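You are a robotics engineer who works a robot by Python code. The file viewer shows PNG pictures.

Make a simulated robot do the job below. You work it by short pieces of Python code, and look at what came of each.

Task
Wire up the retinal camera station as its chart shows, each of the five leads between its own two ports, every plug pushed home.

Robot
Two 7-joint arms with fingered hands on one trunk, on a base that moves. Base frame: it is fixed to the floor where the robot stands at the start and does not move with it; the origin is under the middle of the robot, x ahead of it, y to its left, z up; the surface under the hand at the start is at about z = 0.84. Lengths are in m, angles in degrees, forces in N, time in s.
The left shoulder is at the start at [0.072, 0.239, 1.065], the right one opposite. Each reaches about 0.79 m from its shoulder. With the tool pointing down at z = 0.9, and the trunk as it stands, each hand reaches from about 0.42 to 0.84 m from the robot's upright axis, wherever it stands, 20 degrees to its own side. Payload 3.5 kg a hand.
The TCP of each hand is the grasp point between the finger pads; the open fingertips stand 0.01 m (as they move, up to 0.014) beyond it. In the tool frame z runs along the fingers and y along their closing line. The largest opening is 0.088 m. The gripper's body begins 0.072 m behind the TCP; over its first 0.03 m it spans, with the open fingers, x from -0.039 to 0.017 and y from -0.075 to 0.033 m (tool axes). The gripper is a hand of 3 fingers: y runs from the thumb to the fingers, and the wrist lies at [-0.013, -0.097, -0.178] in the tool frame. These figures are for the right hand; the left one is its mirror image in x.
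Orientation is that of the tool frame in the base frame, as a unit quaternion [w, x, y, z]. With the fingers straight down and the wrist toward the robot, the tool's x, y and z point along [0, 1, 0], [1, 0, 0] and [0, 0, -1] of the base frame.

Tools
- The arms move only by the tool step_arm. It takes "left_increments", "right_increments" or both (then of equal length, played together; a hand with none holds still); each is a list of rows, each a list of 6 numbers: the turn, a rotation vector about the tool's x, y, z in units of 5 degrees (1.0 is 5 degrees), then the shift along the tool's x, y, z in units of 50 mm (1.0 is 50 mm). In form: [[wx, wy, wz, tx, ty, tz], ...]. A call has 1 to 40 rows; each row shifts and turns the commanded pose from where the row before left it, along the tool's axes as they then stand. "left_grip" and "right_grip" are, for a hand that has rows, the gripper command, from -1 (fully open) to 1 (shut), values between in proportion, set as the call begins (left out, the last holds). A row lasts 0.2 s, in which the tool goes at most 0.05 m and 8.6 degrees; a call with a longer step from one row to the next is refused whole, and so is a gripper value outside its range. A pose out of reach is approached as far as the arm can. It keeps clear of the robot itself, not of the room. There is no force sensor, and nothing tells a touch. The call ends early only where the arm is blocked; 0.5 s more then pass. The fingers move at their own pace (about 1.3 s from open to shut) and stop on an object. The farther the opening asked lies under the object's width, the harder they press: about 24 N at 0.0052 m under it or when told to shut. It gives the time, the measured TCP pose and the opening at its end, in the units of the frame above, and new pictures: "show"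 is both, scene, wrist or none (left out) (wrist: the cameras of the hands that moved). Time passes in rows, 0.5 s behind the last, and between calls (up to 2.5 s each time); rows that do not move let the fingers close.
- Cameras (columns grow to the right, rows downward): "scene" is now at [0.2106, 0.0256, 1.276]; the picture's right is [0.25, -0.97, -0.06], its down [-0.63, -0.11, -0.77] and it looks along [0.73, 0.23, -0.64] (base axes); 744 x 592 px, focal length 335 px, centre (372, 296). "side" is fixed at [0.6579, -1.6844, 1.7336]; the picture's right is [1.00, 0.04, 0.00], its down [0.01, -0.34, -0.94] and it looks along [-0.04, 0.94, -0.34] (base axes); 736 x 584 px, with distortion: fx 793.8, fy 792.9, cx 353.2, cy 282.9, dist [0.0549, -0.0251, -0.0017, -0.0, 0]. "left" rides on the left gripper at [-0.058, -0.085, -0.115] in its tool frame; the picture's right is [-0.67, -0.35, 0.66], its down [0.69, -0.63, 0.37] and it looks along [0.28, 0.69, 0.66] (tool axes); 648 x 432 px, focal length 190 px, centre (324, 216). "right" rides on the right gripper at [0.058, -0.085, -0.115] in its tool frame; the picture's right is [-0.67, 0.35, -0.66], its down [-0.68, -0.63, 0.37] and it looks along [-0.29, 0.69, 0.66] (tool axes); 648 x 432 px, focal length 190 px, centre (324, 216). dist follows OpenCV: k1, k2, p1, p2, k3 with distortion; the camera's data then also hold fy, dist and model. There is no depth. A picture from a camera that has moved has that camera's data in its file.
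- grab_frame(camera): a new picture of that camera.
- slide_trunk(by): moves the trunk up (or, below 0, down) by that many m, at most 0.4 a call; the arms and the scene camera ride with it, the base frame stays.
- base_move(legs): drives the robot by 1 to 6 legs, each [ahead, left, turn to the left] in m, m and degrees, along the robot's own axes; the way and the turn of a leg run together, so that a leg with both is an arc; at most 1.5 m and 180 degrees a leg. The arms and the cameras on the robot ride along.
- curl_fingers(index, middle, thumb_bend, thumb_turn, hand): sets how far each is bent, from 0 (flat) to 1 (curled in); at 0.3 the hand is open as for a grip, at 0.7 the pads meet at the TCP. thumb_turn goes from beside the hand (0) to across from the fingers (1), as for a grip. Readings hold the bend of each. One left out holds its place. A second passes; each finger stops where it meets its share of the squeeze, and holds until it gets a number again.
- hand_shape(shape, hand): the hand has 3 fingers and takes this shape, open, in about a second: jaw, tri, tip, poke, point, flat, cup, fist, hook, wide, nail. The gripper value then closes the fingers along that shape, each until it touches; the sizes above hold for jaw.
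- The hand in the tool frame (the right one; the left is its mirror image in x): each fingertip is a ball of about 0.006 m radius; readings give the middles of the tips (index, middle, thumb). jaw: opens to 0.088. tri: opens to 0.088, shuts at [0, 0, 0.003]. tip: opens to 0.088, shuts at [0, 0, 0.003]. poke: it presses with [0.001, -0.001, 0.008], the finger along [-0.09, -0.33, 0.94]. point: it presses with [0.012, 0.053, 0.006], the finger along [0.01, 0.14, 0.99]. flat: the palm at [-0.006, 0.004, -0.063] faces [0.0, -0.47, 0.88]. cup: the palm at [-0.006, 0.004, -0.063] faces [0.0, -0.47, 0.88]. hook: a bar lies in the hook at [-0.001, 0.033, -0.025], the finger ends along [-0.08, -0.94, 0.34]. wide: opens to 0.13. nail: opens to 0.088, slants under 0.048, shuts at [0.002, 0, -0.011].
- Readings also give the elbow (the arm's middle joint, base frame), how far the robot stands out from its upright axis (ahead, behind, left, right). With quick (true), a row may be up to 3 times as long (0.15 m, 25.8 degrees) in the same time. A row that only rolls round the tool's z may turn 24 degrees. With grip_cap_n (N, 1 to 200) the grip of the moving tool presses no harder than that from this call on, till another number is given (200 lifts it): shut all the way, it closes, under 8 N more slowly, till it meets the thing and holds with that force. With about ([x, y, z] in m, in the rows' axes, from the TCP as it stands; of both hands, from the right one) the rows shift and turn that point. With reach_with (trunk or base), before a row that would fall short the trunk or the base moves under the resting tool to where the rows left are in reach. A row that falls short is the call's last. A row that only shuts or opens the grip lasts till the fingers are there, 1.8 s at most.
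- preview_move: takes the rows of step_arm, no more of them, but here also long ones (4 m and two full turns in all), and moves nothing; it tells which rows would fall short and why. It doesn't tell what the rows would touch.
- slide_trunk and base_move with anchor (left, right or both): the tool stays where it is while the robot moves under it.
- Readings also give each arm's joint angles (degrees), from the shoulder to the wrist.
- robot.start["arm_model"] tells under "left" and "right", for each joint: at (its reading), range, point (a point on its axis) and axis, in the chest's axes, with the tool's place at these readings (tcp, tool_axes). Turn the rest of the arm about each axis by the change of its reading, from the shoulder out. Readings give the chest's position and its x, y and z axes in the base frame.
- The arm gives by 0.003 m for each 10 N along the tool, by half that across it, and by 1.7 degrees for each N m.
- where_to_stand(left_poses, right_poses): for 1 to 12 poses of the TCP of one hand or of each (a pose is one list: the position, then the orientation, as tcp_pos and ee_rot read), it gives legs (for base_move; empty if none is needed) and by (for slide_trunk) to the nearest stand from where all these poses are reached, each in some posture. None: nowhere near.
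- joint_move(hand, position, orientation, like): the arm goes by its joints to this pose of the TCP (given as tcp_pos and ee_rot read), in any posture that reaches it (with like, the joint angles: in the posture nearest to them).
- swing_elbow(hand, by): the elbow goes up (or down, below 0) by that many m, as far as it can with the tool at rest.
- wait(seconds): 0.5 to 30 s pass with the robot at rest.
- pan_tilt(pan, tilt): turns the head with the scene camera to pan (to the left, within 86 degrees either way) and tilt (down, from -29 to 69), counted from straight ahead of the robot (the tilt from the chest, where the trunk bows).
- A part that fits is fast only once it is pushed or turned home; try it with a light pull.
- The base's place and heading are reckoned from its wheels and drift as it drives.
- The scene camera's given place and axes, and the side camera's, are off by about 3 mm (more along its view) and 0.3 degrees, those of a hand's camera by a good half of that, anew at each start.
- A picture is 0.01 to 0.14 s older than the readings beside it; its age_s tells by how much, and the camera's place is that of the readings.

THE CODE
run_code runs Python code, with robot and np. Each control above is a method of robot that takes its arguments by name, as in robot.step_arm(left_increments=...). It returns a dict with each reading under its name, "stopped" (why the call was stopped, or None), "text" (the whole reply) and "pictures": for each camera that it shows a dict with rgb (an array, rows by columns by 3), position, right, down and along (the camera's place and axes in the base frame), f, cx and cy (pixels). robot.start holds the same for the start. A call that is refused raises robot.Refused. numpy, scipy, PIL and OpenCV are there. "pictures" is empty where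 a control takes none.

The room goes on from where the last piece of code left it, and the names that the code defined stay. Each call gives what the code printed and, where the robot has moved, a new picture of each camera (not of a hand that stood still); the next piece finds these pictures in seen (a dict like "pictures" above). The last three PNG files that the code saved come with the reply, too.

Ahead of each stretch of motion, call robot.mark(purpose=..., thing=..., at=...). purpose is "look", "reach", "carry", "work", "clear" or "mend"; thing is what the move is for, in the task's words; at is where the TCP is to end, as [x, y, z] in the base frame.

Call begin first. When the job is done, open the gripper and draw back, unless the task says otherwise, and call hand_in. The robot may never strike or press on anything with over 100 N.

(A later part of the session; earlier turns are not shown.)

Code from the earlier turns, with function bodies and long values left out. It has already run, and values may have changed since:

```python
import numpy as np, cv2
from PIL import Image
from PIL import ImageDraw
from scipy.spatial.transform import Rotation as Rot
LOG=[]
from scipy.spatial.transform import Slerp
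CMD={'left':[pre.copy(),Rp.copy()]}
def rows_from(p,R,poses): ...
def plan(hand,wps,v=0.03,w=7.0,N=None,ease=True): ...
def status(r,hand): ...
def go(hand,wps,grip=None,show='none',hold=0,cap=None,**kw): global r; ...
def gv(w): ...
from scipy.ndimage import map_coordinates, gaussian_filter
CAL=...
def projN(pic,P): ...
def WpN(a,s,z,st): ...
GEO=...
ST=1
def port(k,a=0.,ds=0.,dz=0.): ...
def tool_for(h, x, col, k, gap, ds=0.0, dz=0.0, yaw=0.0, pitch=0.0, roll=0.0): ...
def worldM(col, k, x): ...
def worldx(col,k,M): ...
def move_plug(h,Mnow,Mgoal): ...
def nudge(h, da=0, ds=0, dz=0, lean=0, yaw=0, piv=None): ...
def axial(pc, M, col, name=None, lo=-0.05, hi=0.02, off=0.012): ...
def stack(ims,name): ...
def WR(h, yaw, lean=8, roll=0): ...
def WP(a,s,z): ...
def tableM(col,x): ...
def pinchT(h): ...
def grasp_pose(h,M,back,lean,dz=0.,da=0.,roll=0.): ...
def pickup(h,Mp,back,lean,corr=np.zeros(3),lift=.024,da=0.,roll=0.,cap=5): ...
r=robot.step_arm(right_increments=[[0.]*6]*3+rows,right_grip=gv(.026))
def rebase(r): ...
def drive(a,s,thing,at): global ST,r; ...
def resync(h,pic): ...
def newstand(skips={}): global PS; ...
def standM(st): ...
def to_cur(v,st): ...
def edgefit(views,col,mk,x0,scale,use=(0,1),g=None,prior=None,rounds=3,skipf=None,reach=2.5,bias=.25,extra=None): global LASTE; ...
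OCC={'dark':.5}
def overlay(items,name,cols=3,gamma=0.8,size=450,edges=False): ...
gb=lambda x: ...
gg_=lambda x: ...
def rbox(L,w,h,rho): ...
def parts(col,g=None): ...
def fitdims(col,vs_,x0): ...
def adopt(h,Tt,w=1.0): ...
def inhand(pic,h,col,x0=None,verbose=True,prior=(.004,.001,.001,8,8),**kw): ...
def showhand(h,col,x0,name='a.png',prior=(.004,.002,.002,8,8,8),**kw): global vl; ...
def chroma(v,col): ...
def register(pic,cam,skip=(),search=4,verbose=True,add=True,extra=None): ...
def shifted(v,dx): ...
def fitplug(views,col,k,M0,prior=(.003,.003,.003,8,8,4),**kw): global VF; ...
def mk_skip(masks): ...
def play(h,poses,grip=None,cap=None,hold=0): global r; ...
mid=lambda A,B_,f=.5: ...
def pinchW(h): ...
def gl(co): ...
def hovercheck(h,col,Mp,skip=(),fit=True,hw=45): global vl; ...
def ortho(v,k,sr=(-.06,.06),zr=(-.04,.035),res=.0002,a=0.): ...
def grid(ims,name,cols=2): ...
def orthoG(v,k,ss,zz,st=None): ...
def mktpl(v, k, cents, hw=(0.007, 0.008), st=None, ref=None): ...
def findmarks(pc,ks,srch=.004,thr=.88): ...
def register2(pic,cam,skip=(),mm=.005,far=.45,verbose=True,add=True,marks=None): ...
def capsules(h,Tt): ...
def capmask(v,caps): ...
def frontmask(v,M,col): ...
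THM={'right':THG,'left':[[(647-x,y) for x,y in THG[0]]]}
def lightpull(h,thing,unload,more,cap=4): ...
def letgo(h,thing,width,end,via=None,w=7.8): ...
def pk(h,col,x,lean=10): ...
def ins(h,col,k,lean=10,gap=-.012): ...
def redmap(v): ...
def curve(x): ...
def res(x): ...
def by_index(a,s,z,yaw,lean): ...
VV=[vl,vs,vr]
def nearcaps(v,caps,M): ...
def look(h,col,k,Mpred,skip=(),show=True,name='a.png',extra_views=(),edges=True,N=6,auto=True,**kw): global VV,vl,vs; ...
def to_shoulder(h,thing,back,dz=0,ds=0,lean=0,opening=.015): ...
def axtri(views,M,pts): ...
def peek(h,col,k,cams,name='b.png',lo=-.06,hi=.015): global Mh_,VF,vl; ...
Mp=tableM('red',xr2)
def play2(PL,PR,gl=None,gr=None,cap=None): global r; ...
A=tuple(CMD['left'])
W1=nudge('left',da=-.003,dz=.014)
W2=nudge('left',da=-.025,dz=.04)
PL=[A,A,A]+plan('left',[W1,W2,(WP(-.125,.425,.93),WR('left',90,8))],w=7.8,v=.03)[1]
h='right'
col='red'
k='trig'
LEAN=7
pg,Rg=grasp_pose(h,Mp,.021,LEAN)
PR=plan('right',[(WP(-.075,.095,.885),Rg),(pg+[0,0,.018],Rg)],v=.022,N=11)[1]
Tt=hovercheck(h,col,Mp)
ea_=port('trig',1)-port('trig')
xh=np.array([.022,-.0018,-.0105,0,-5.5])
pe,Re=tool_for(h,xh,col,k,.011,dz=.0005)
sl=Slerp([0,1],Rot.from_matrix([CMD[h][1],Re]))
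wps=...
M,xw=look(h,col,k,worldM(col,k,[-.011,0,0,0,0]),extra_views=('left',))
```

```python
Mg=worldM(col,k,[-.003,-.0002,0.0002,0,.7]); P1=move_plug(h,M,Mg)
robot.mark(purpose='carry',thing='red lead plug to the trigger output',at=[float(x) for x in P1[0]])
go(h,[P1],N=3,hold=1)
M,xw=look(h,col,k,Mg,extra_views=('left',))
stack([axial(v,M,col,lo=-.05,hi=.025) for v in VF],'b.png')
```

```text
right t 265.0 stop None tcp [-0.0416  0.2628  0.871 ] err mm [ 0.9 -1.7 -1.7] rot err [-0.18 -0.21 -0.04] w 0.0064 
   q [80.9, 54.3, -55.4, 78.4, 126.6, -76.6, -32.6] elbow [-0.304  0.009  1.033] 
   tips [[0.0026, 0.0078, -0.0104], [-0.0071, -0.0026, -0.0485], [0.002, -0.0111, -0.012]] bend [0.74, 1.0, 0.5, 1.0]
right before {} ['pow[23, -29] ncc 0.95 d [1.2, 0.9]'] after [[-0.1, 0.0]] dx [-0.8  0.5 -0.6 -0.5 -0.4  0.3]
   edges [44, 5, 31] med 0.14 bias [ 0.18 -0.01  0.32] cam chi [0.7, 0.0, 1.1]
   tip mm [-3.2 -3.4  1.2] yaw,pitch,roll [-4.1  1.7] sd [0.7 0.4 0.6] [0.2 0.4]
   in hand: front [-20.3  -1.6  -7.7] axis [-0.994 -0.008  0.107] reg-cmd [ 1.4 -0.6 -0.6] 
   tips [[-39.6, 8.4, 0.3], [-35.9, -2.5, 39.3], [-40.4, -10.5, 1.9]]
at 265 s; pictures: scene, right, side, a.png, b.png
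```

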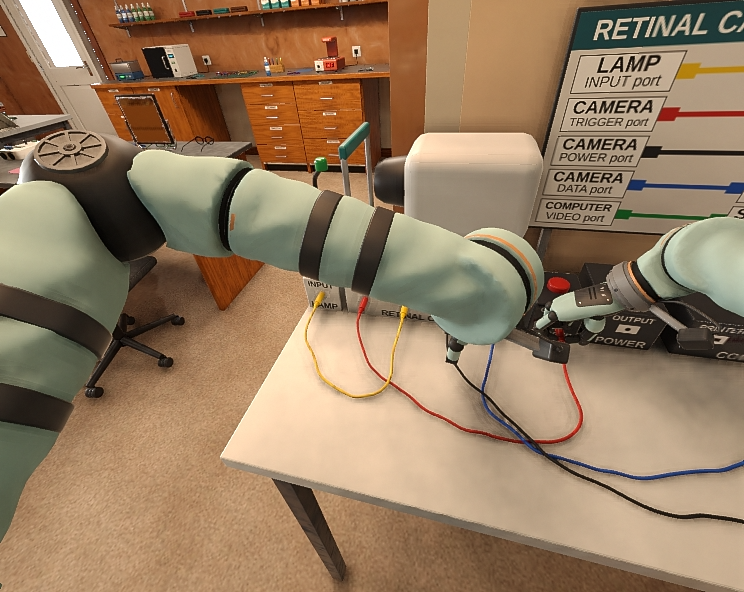

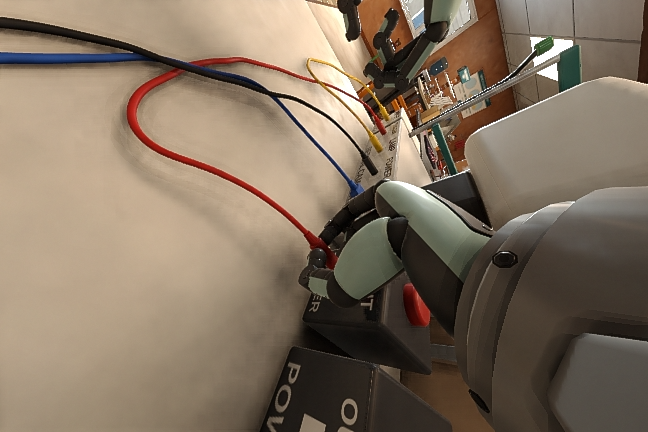

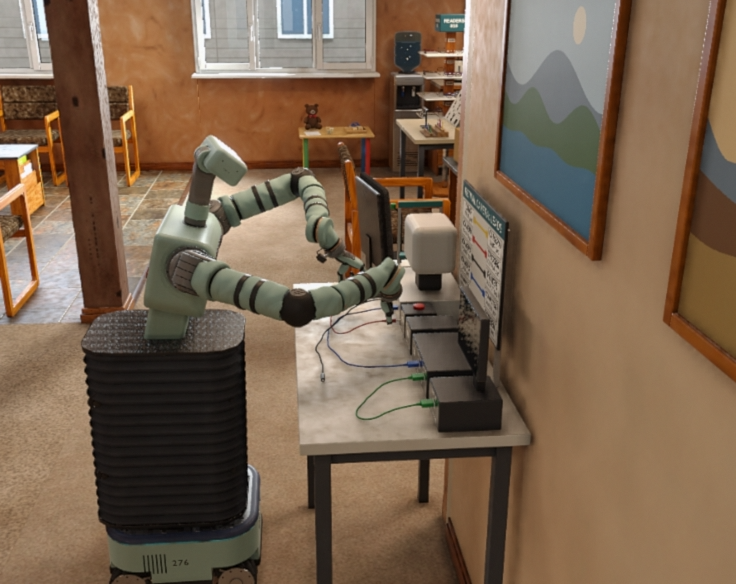

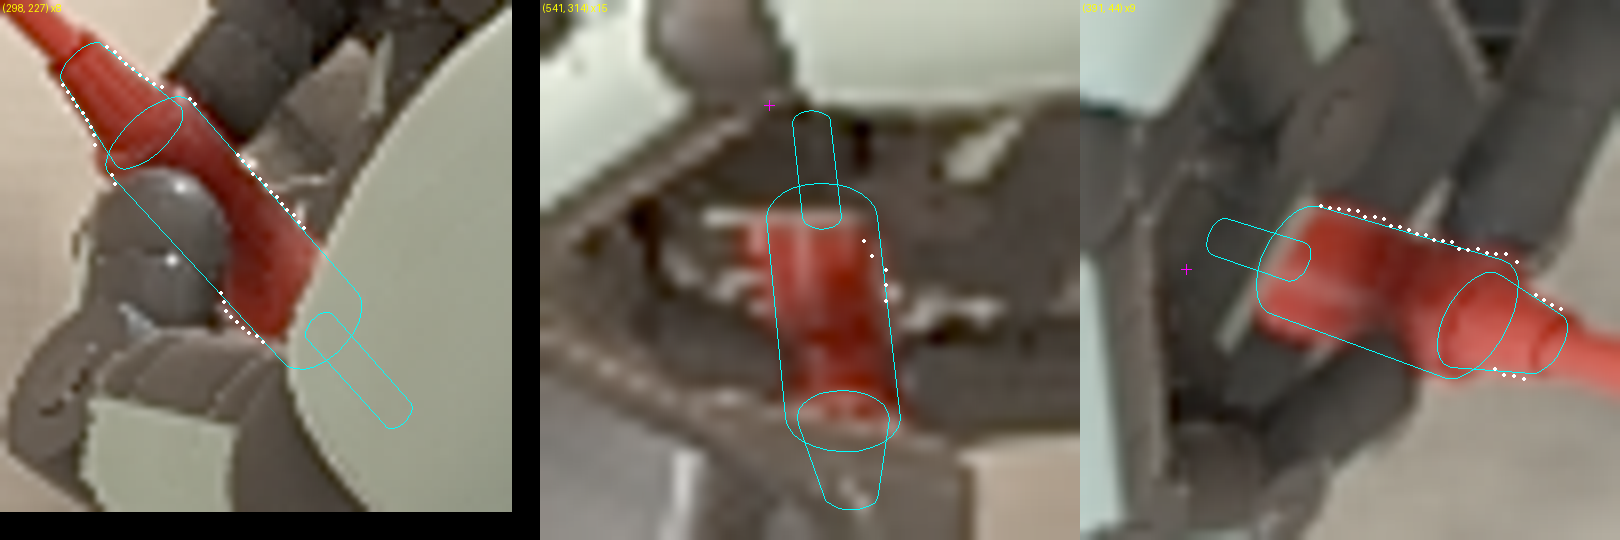

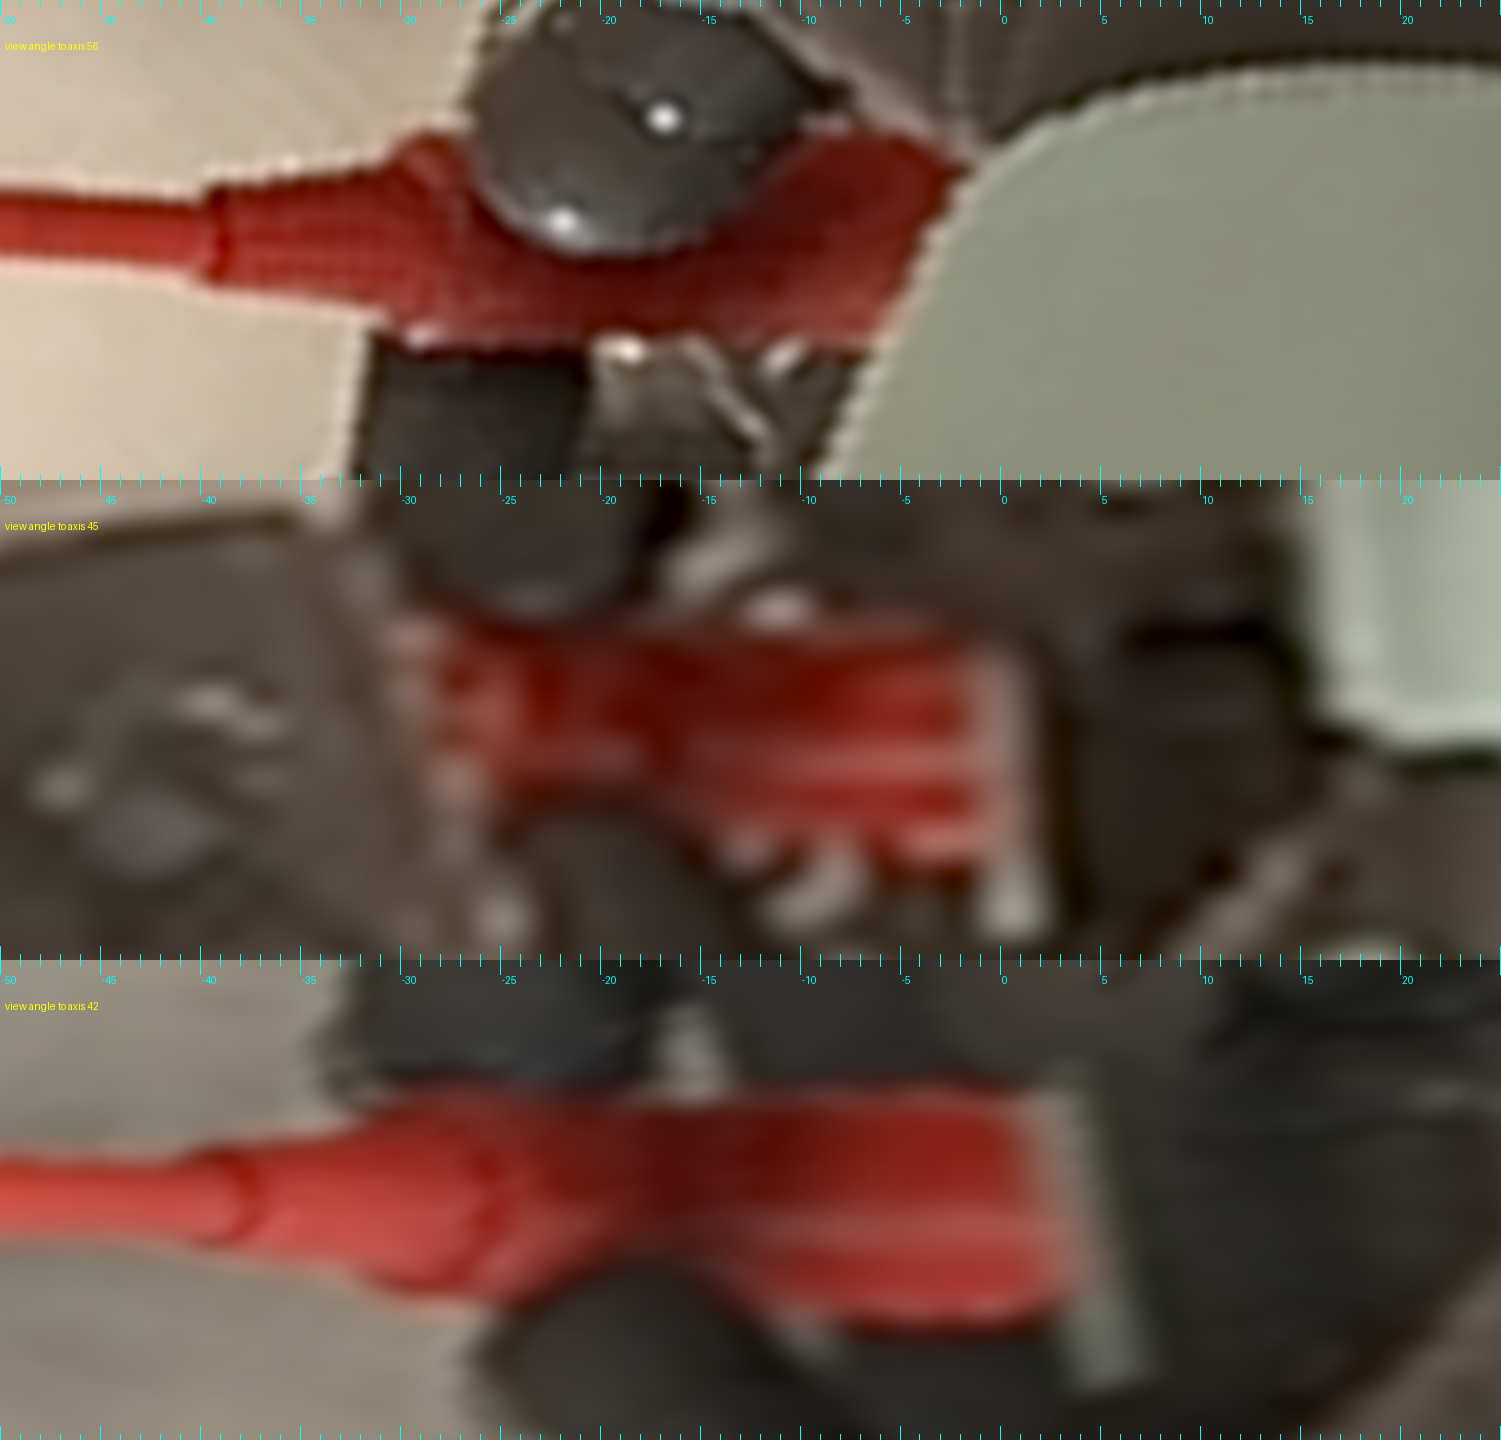

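```python
def axline(views,M,obs,col,k,sig=None):
    # obs: per view list of (X mm, Y mm) of the silhouette's middle in the axial picture
    A=[];b=[]
    for vi,(pc,ob) in enumerate(zip(views,obs)):
        e=M[:3,0]; v=M[:3,3]-pc['position']; w=np.cross(e,v); w/=np.linalg.norm(w); s=(sig or [.2,.5,.3])[vi]
        for X,Y in ob:
            wy,wz=w@M[:3,1],w@M[:3,2]; A.append(np.array([wy,wz,wy*X,wz*X])/s); b.append(Y/s)
    A=np.array(A);b=np.array(b); x=np.linalg.lstsq(A,b,rcond=None)[0]; C=np.linalg.inv(A.T@A)
    e=M[:3,0]+x[2]*M[:3,1]+x[3]*M[:3,2]; e/=np.linalg.norm(e); Q=Rot.from_rotvec(np.cross(M[:3,0],e)).as_matrix()
    M2=M.copy(); M2[:3,:3]=Q@M[:3,:3]; M2[:3,3]+=1e-3*(x[0]*M[:3,1]+x[1]*M[:3,2]); xx=worldx(col,k,M2)
    print('chi',np.round(A@x-b,1),'tip',np.round(np.array(xx[:3])*1e3,1),'yaw,pitch',np.round(xx[3:5],1)); return M2
M2=axline(VF,M,[[(-39,-.15),(-28,-.07),(-8,-.18)],[(-22,.55),(-12,.75),(-4,1.2)],[(-39,-.12),(-28,-.2),(-3,.4)]],col,k)
M3=axline(VV,M,[[(-39,-.15),(-28,-.07),(-8,-.18)],[(-22,.55),(-12,.75),(-4,1.2)],[(-39,-.12),(-28,-.2),(-3,.4)]],col,k)
# check the registration of each view on the trig face
ims=[]
for v in VV:
    ss,zz=np.meshgrid(np.arange(.05,-.15,-.00025),np.arange(.035,-.042,-.00025))
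    uv,dep=projN(v,WpN(0*ss,CAL['s'][k]+ss,CAL['z']+zz,ST))
    a=np.stack([map_coordinates(v['rgb'][...,c].astype(float),[uv[...,1],uv[...,0]],order=3,cval=0) for c in range(3)],-1).clip(0,255)
    im=Image.fromarray((255*(a/255)**.7).astype(np.uint8)); d=ImageDraw.Draw(im)
    for s_ in np.arange(.05,-.15,-.01): d.line([(.05-s_)/.00025,0,(.05-s_)/.00025,im.height],fill=(0,160,160))
    for z_ in np.arange(.03,-.042,-.01): d.line([0,(.035-z_)/.00025,im.width,(.035-z_)/.00025],fill=(0,160,160))
    ims.append(im.resize((im.width*2,im.height*2),Image.BICUBIC))
stack(ims,'c.png')
```

```text
chi [ 0.2 -0.3  0.2 -0.7 -0.7 -1.2 -0.3  0.9  0.9] tip [-3.1 -2.7  0.1] yaw,pitch [-3.1  0.5]
chi [ 0.2 -0.3  0.2 -0.7 -0.7 -1.2 -0.3  0.9  0.9] tip [-3.1 -2.7  0.1] yaw,pitch [-3.1  0.5]
at 265 s; pictures: c.png
```

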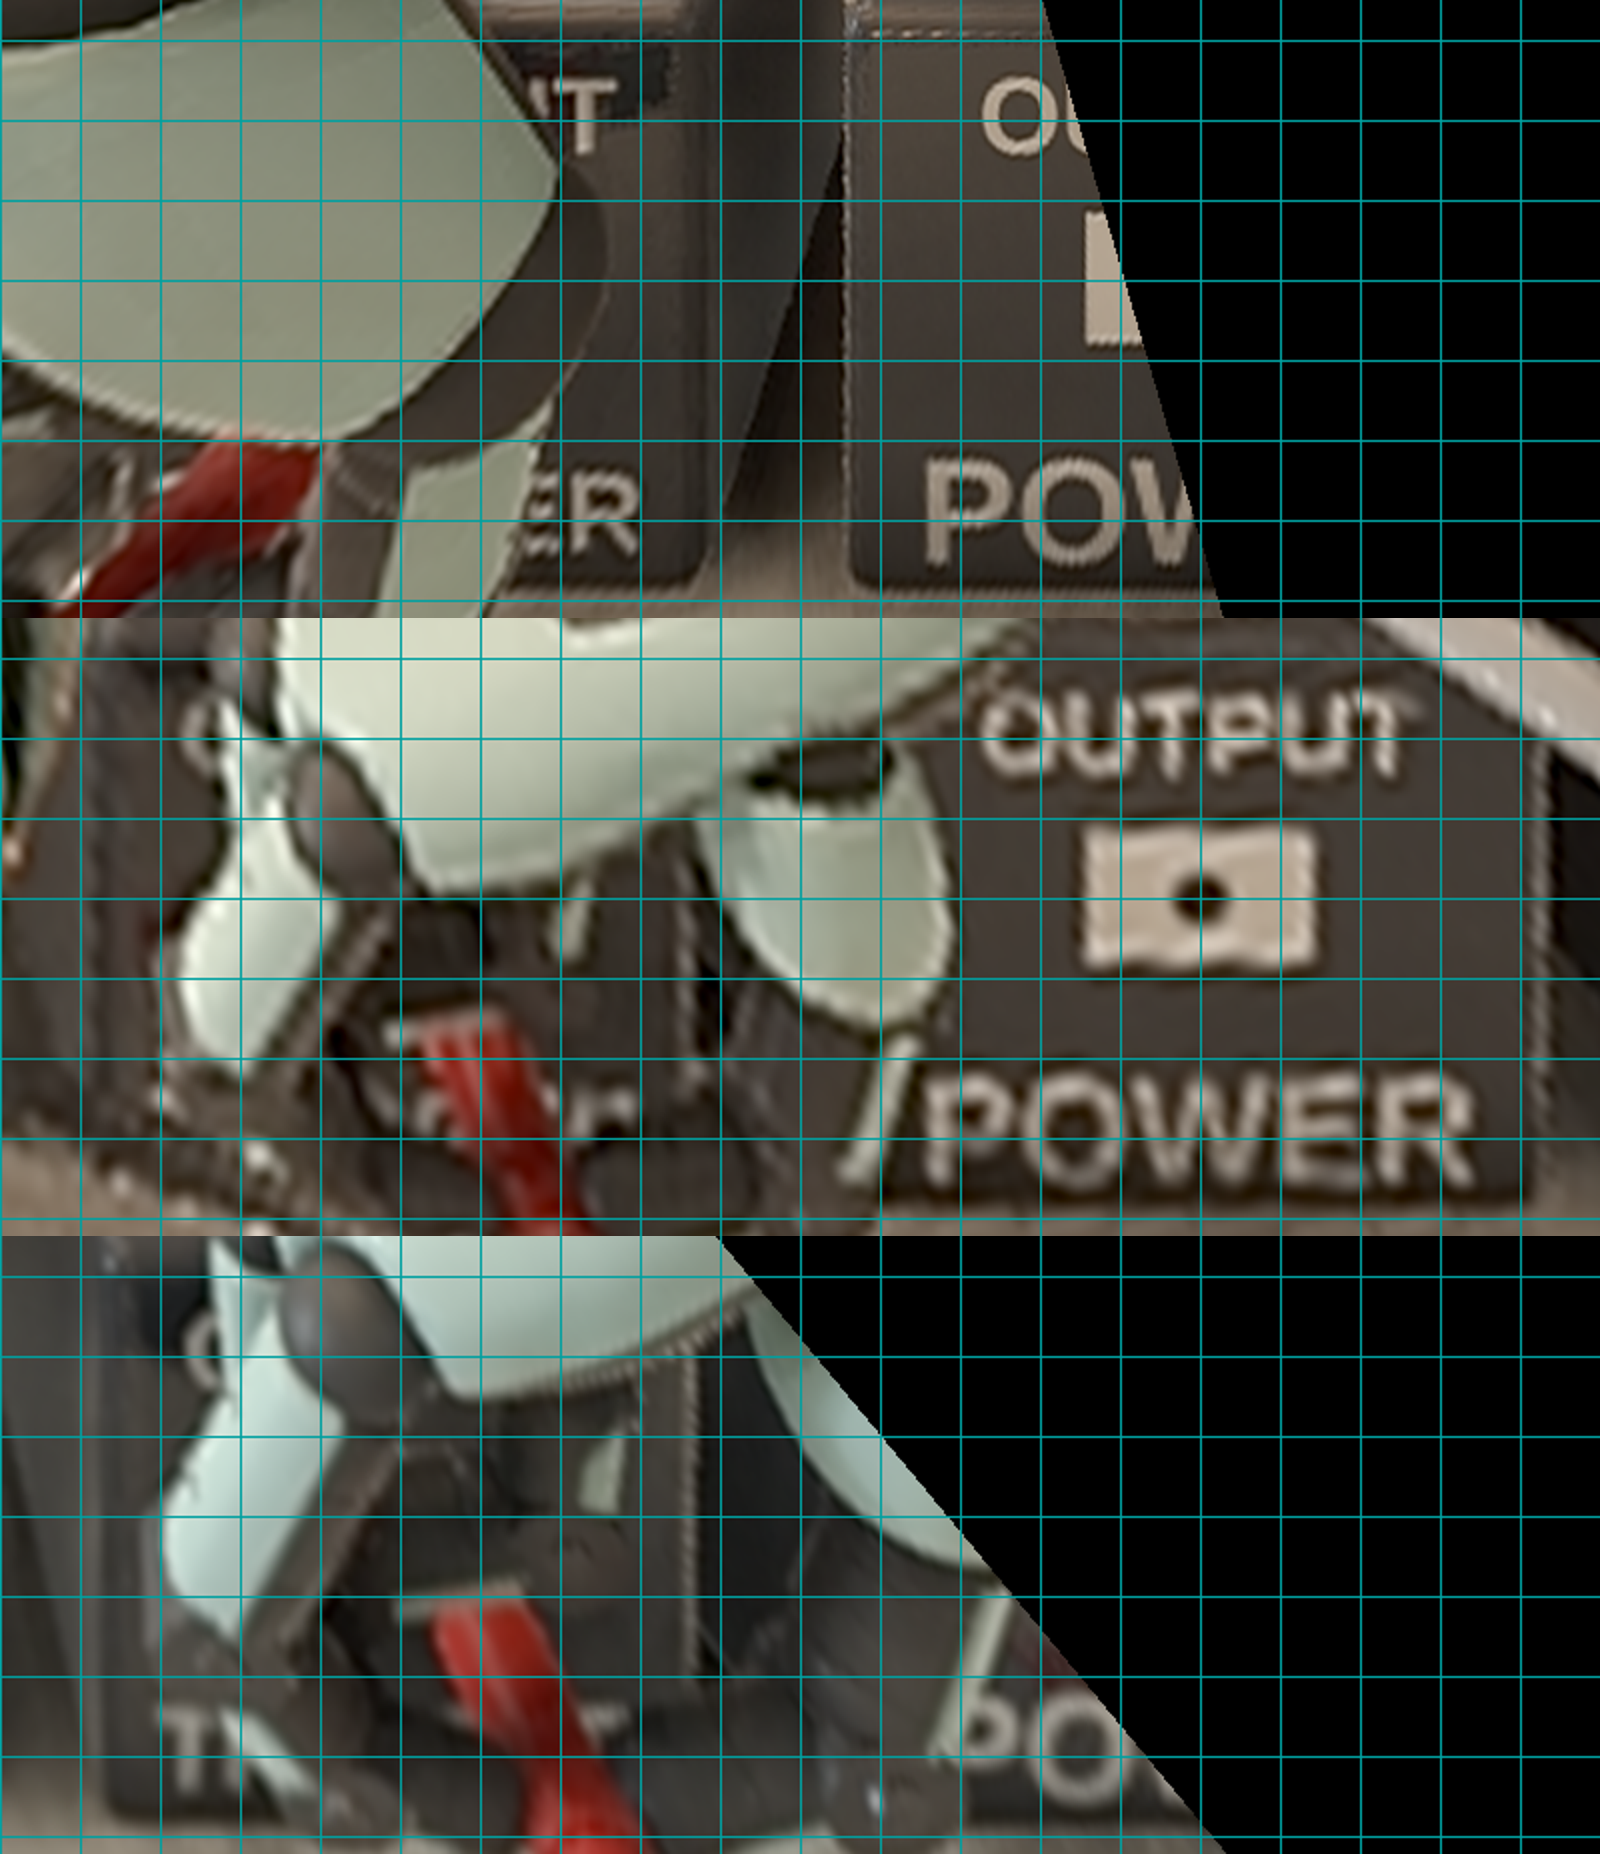

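```python
Mn=worldM(col,k,[-.0040,-.0024,.0001,-2.5,.5]); Mg=worldM(col,k,[-.0018,0,.0001,0,.5]); P1=move_plug(h,Mn,Mg)
robot.mark(purpose='carry',thing='red lead plug to the trigger output',at=[float(x) for x in P1[0]])
go(h,[P1],N=2,hold=1)
M,xw=look(h,col,k,Mg,extra_views=('left',),prior=(.001,.002,.002,2,3,4))
stack([axial(v,worldM(col,k,[GEO[col]['pin'],0,0,0,0]),col,lo=-.065,hi=.01) for v in VV],'b.png')
```

```text
right t 265.9 stop None tcp [-0.0402  0.2641  0.8715] err mm [ 0.2 -1.3 -1.2] rot err [-0.37 -0.01 -0.17] w 0.0068 
   q [81.3, 53.2, -55.1, 76.3, 128.7, -78.9, -35.1] elbow [-0.303  0.012  1.032] 
   tips [[0.0026, 0.0078, -0.0104], [-0.0071, -0.0026, -0.0485], [0.0025, -0.0118, -0.0128]] bend [0.74, 1.0, 0.5, 1.0]
right before {} ['pow[23, -29] ncc 0.95 d [-0.2, -0.9]'] after [[0.0, 0.0]] dx [ 0.5  0.   0.1  0.   0.3 -0.2]
   edges [45, 5, 30] med 0.13 bias [ 0.19 -0.03  0.29] cam chi [0.5, 0.0, 0.7]
   tip mm [-1.6 -1.9  1.2] yaw,pitch,roll [-3.4  1.6] sd [0.6 0.4 0.5] [0.2 0.4]
   in hand: front [-20.   -2.3  -7.9] axis [-0.994 -0.037  0.106] reg-cmd [ 1.1 -0.2 -0.6] 
   tips [[-38.1, 9.5, 0.4], [-33.8, -1.3, 39.3], [-38.7, -10.1, 2.6]]
at 266 s; pictures: scene, side, a.png, b.png
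```

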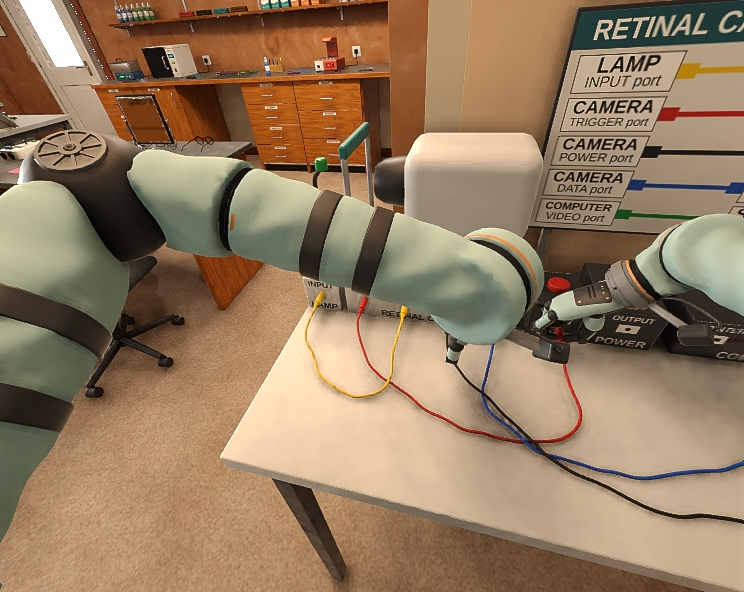

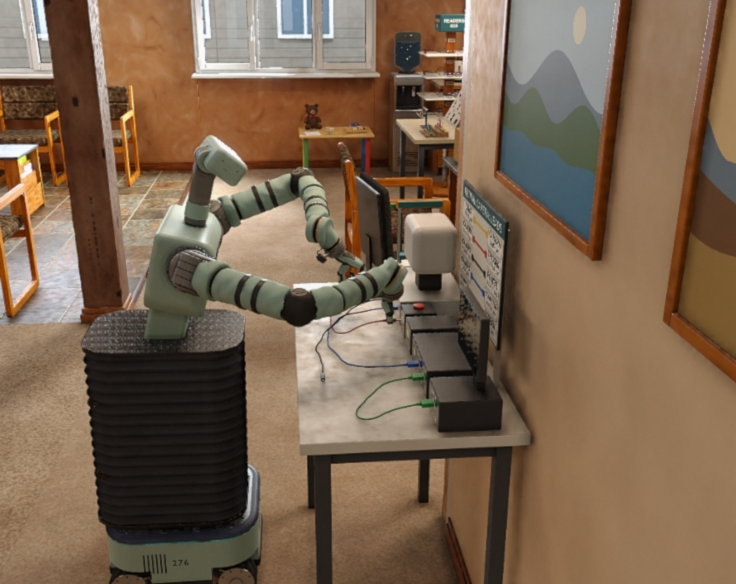

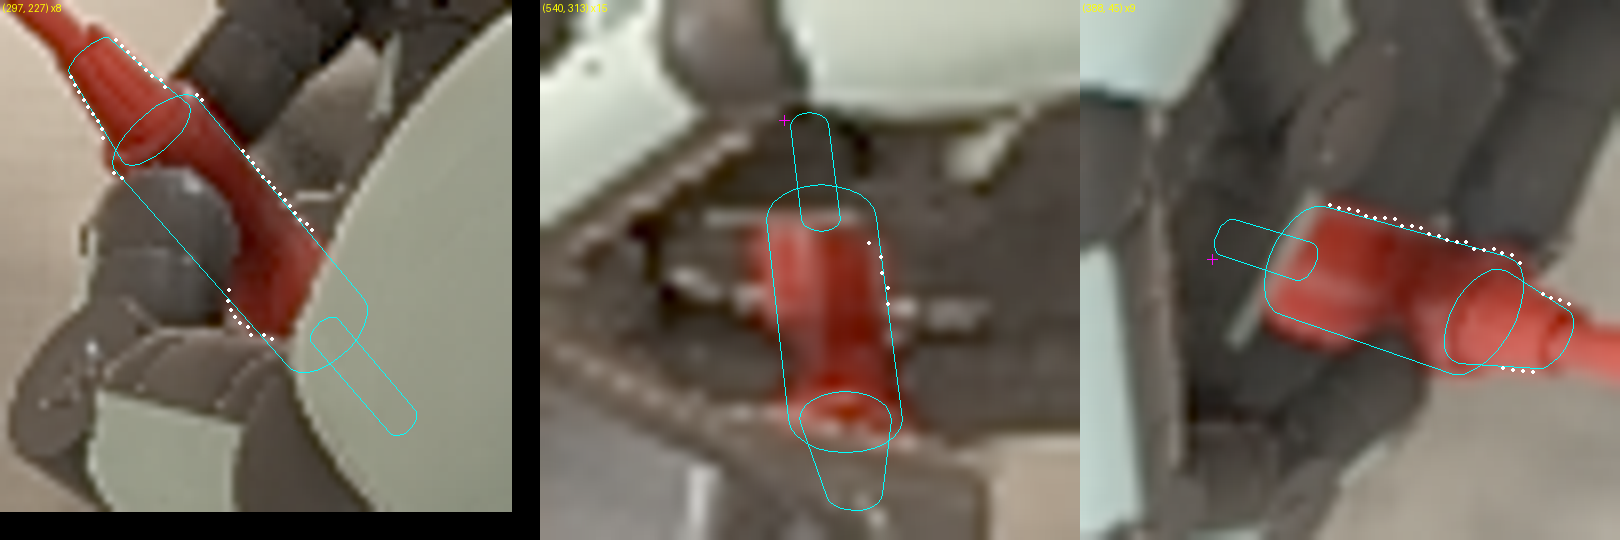

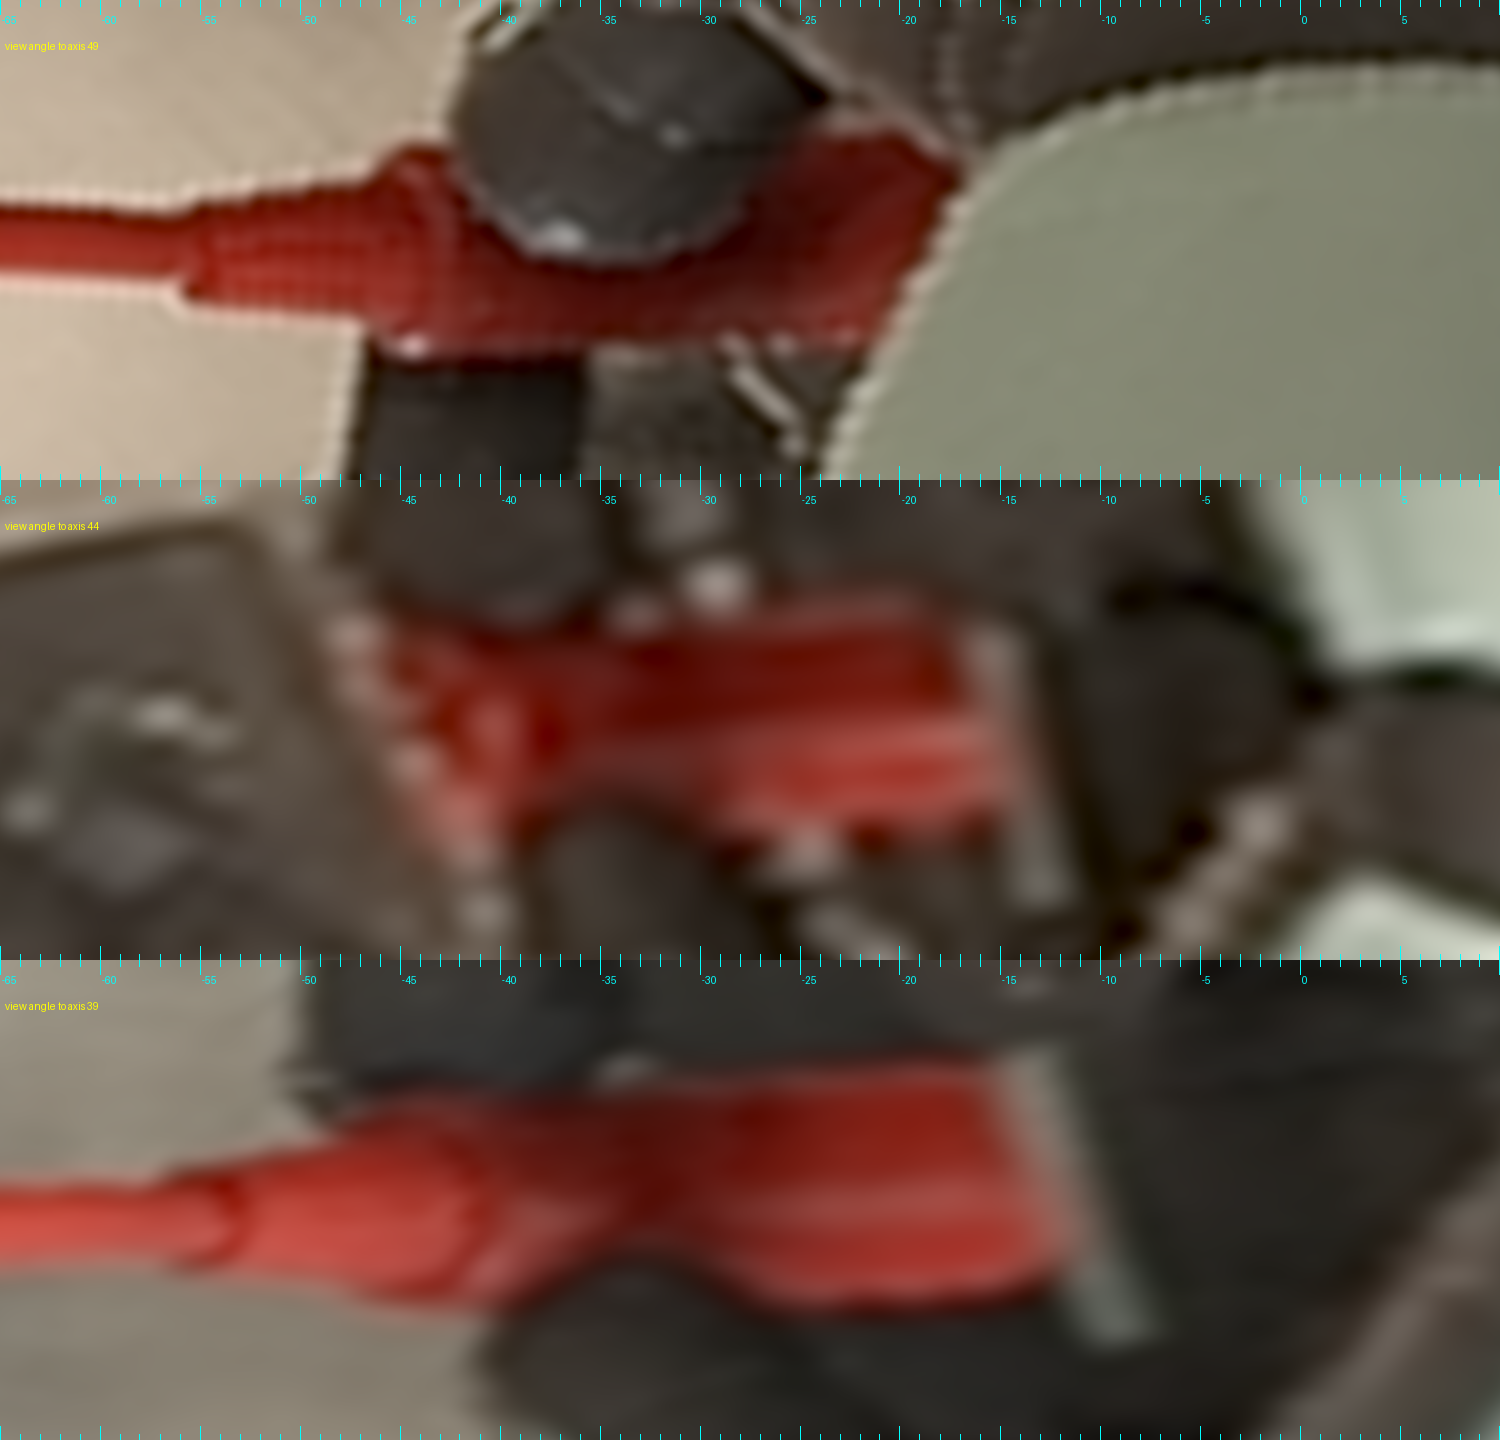

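```python
Mh_=worldM(col,k,[GEO[col]['pin'],0,0,0,0])
def at_front(M2,Xf):
    M4_=M2.copy(); M4_[:3,3]=M2[:3,3]+Xf*1e-3*M2[:3,0]; xx=worldx(col,k,M4_); print('   tip',np.round(np.array(xx[:3])*1e3,1),np.round(xx[3:5],1)); return M4_
M2=at_front(axline(VV,Mh_,[[(-55,.73),(-44,.48),(-22,-.18)],[(-40,.35),(-21,.07)],[(-55,1.05),(-43,.2),(-20,-.7)]],col,k),-17)
```

```text
chi [ 0.1 -0.2  0.1 -0.1 -1.2 -0.4  0.7  0.4] tip [14.  -2.   0.6] yaw,pitch [-2.5  0.5]
   tip [-3.  -1.2  0.4] [-2.5  0.5]
at 266 s; pictures: none, as the robot has not moved
```

```python
Ma=worldM(col,k,[-.0018,.0003,.0001,-1.2,.5]); Mg=worldM(col,k,[.0035,.0003,.0001,-1.2,.5])
P1=move_plug(h,M2,Ma); P2=move_plug(h,M2,Mg)
robot.mark(purpose='work',thing='red lead plug into the trigger output',at=[float(x) for x in P2[0]])
play(h,[P1,mid(P1,P2,.2),mid(P1,P2,.6),P2],hold=1)
M,xw=look(h,col,k,Mg,extra_views=('left',),prior=(.002,.002,.002,2,3,4))
stack([axial(v,Mh_,col,lo=-.065,hi=.01) for v in VV],'b.png')
```

```text
right t 267.0 stop None tcp [-0.0335  0.2641  0.8716] err mm [ 0.4 -2.2 -0.8] rot err [-0.07  0.   -0.15] w 0.0062 
   q [82.0, 51.5, -55.0, 72.9, 129.9, -81.0, -37.2] elbow [-0.29   0.019  1.03 ] 
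   tips [[0.0026, 0.0078, -0.0104], [-0.0071, -0.0026, -0.0485], [0.0025, -0.0118, -0.0128]] bend [0.74, 1.0, 0.5, 1.0]
right before {} ['pow[23, -29] ncc 0.96 d [-1.5, 1.0]'] after [[-0.0, -0.1]] dx [-0.  -1.1  0.9  0.8  0.1  0.1]
   edges [47, 6, 30] med 0.13 bias [ 0.27 -0.1   0.46] cam chi [0.6, 0.1, 0.9]
   tip mm [ 4.4 -0.2  0.9] yaw,pitch,roll [-0.9  2.2] sd [0.7 0.4 0.6] [0.2 0.4]
   in hand: front [-19.7  -1.7  -7.8] axis [-0.995 -0.019  0.096] reg-cmd [ 0.9 -1.  -0.6] 
   tips [[-32.0, 9.5, 0.1], [-27.5, -1.1, 39.1], [-32.2, -10.1, 2.4]]
at 267 s; pictures: scene, right, side, a.png, b.png
```

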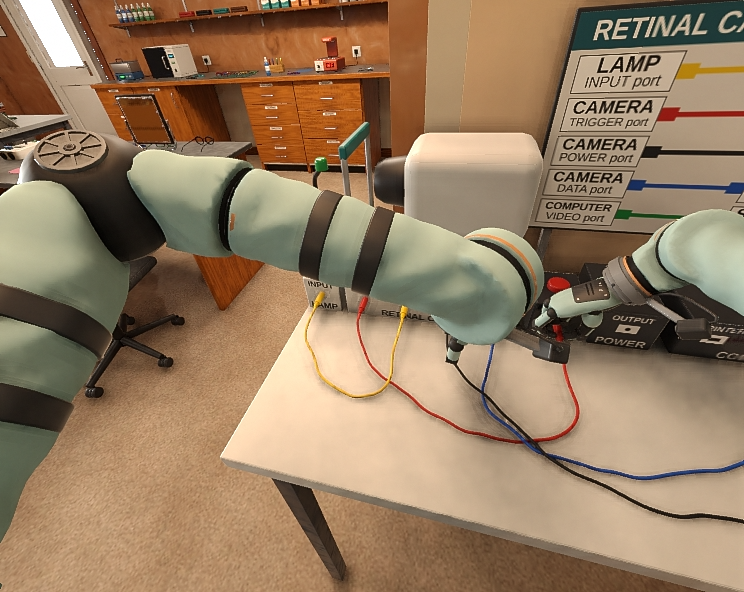

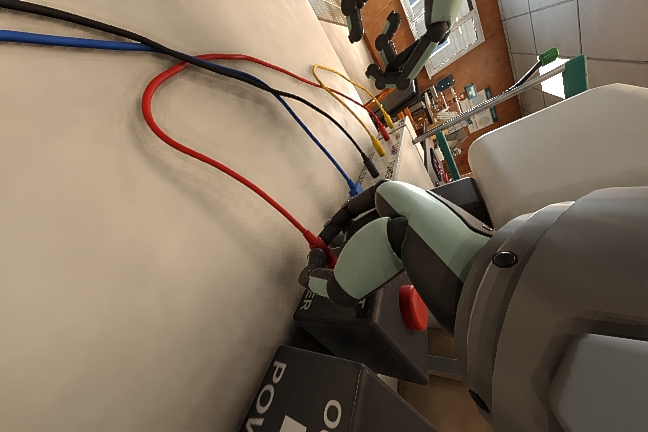

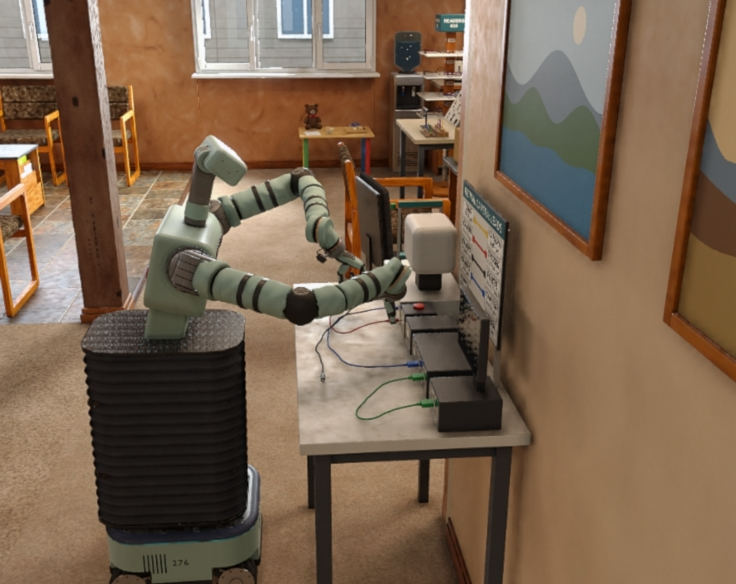

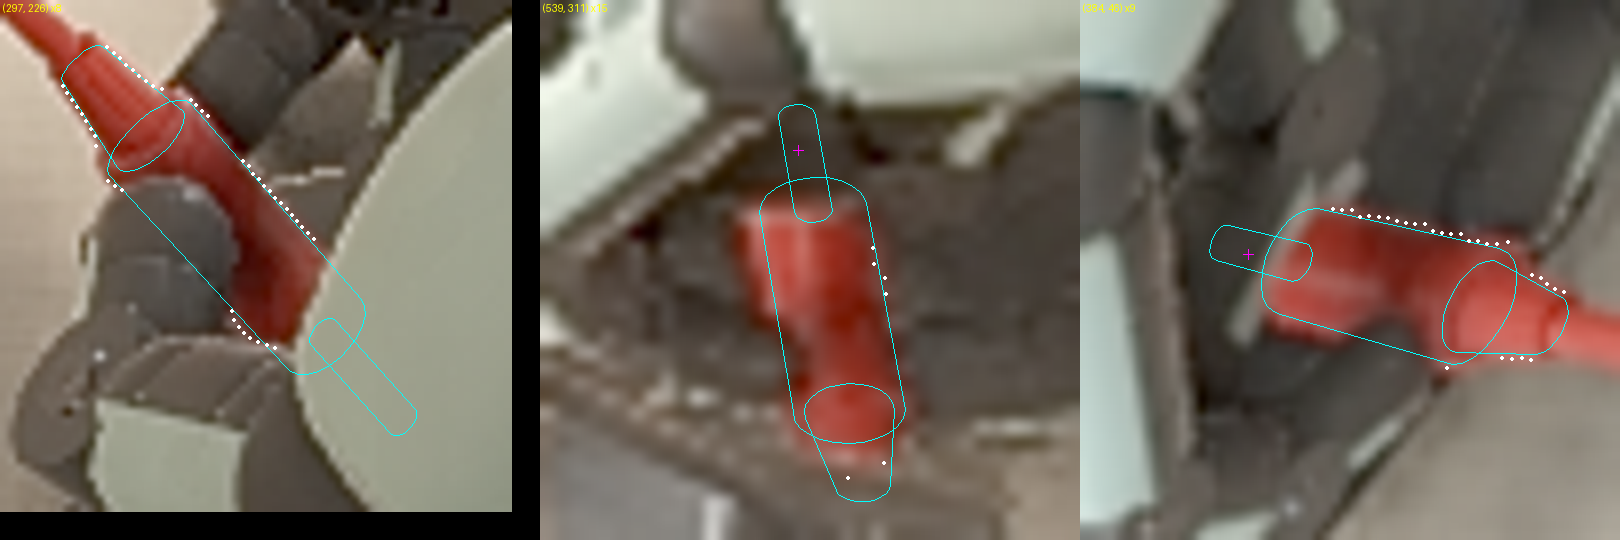

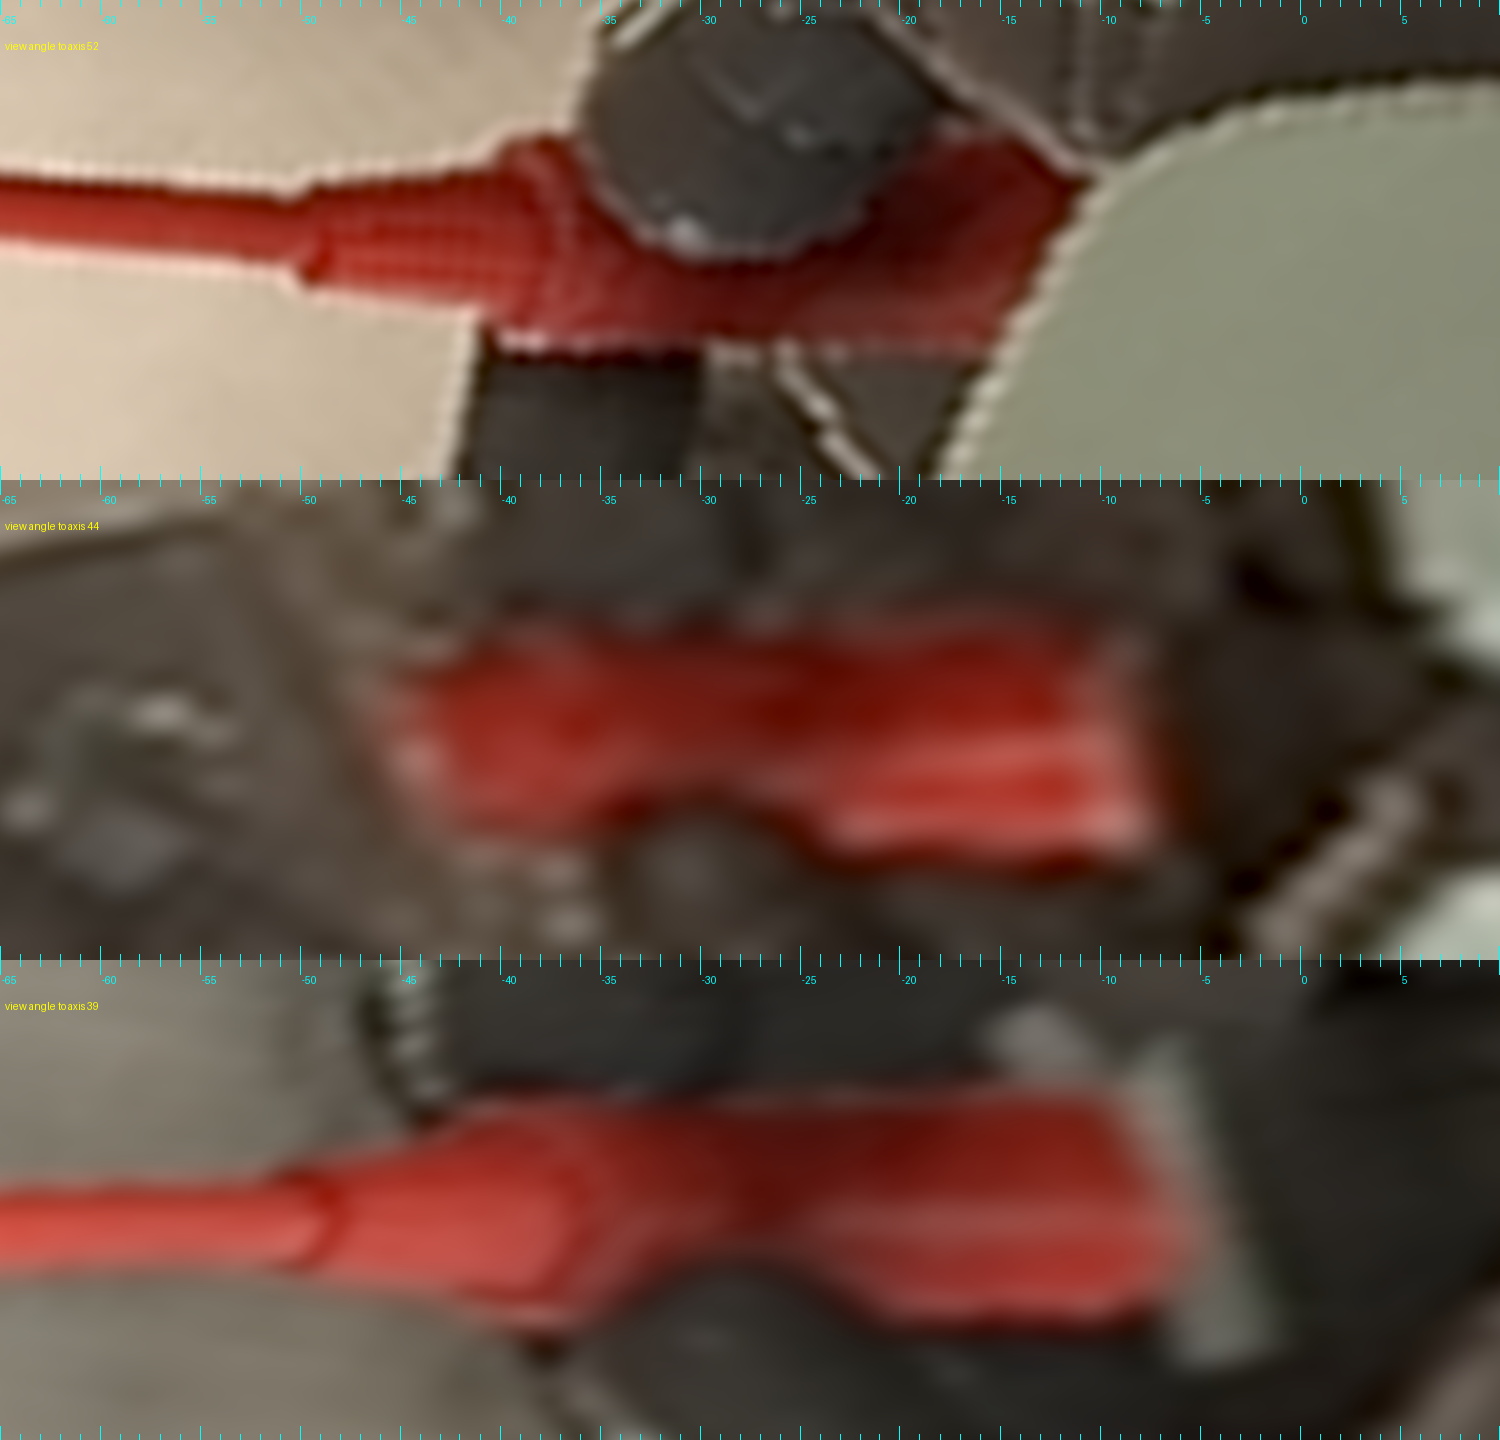

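```python
A=tuple(CMD[h]); P2=nudge(h,da=.0072,dz=-.0002)
robot.mark(purpose='work',thing='red lead plug into the trigger output',at=[float(x) for x in P2[0]])
play(h,[mid(A,P2,f) for f in (.3,.7,1)],grip=1,cap=8,hold=1)
peek(h,col,k,('right','scene','left'))
```

```text
right t 268.1 stop None tcp [-0.029   0.2653  0.8705] err mm [-2.2 -1.  -1.7] rot err [-0.06 -0.12 -0.16] w 0.0056 
   q [82.6, 50.1, -54.9, 70.1, 130.1, -81.7, -38.4] elbow [-0.293  0.027  1.033] 
   tips [[0.0042, 0.0065, -0.0113], [-0.0078, -0.0021, -0.0489], [0.0038, -0.0108, -0.0118]] bend [0.75, 1.0, 0.5, 1.0]
tips [[-27.6, 8.8, 0.4], [-20.7, 0.0, 39.3], [-27.2, -8.5, 0.9]] reg-cmd [-0.2 -0.4 -0.7]
at 268 s; pictures: scene, right, side, b.png
```

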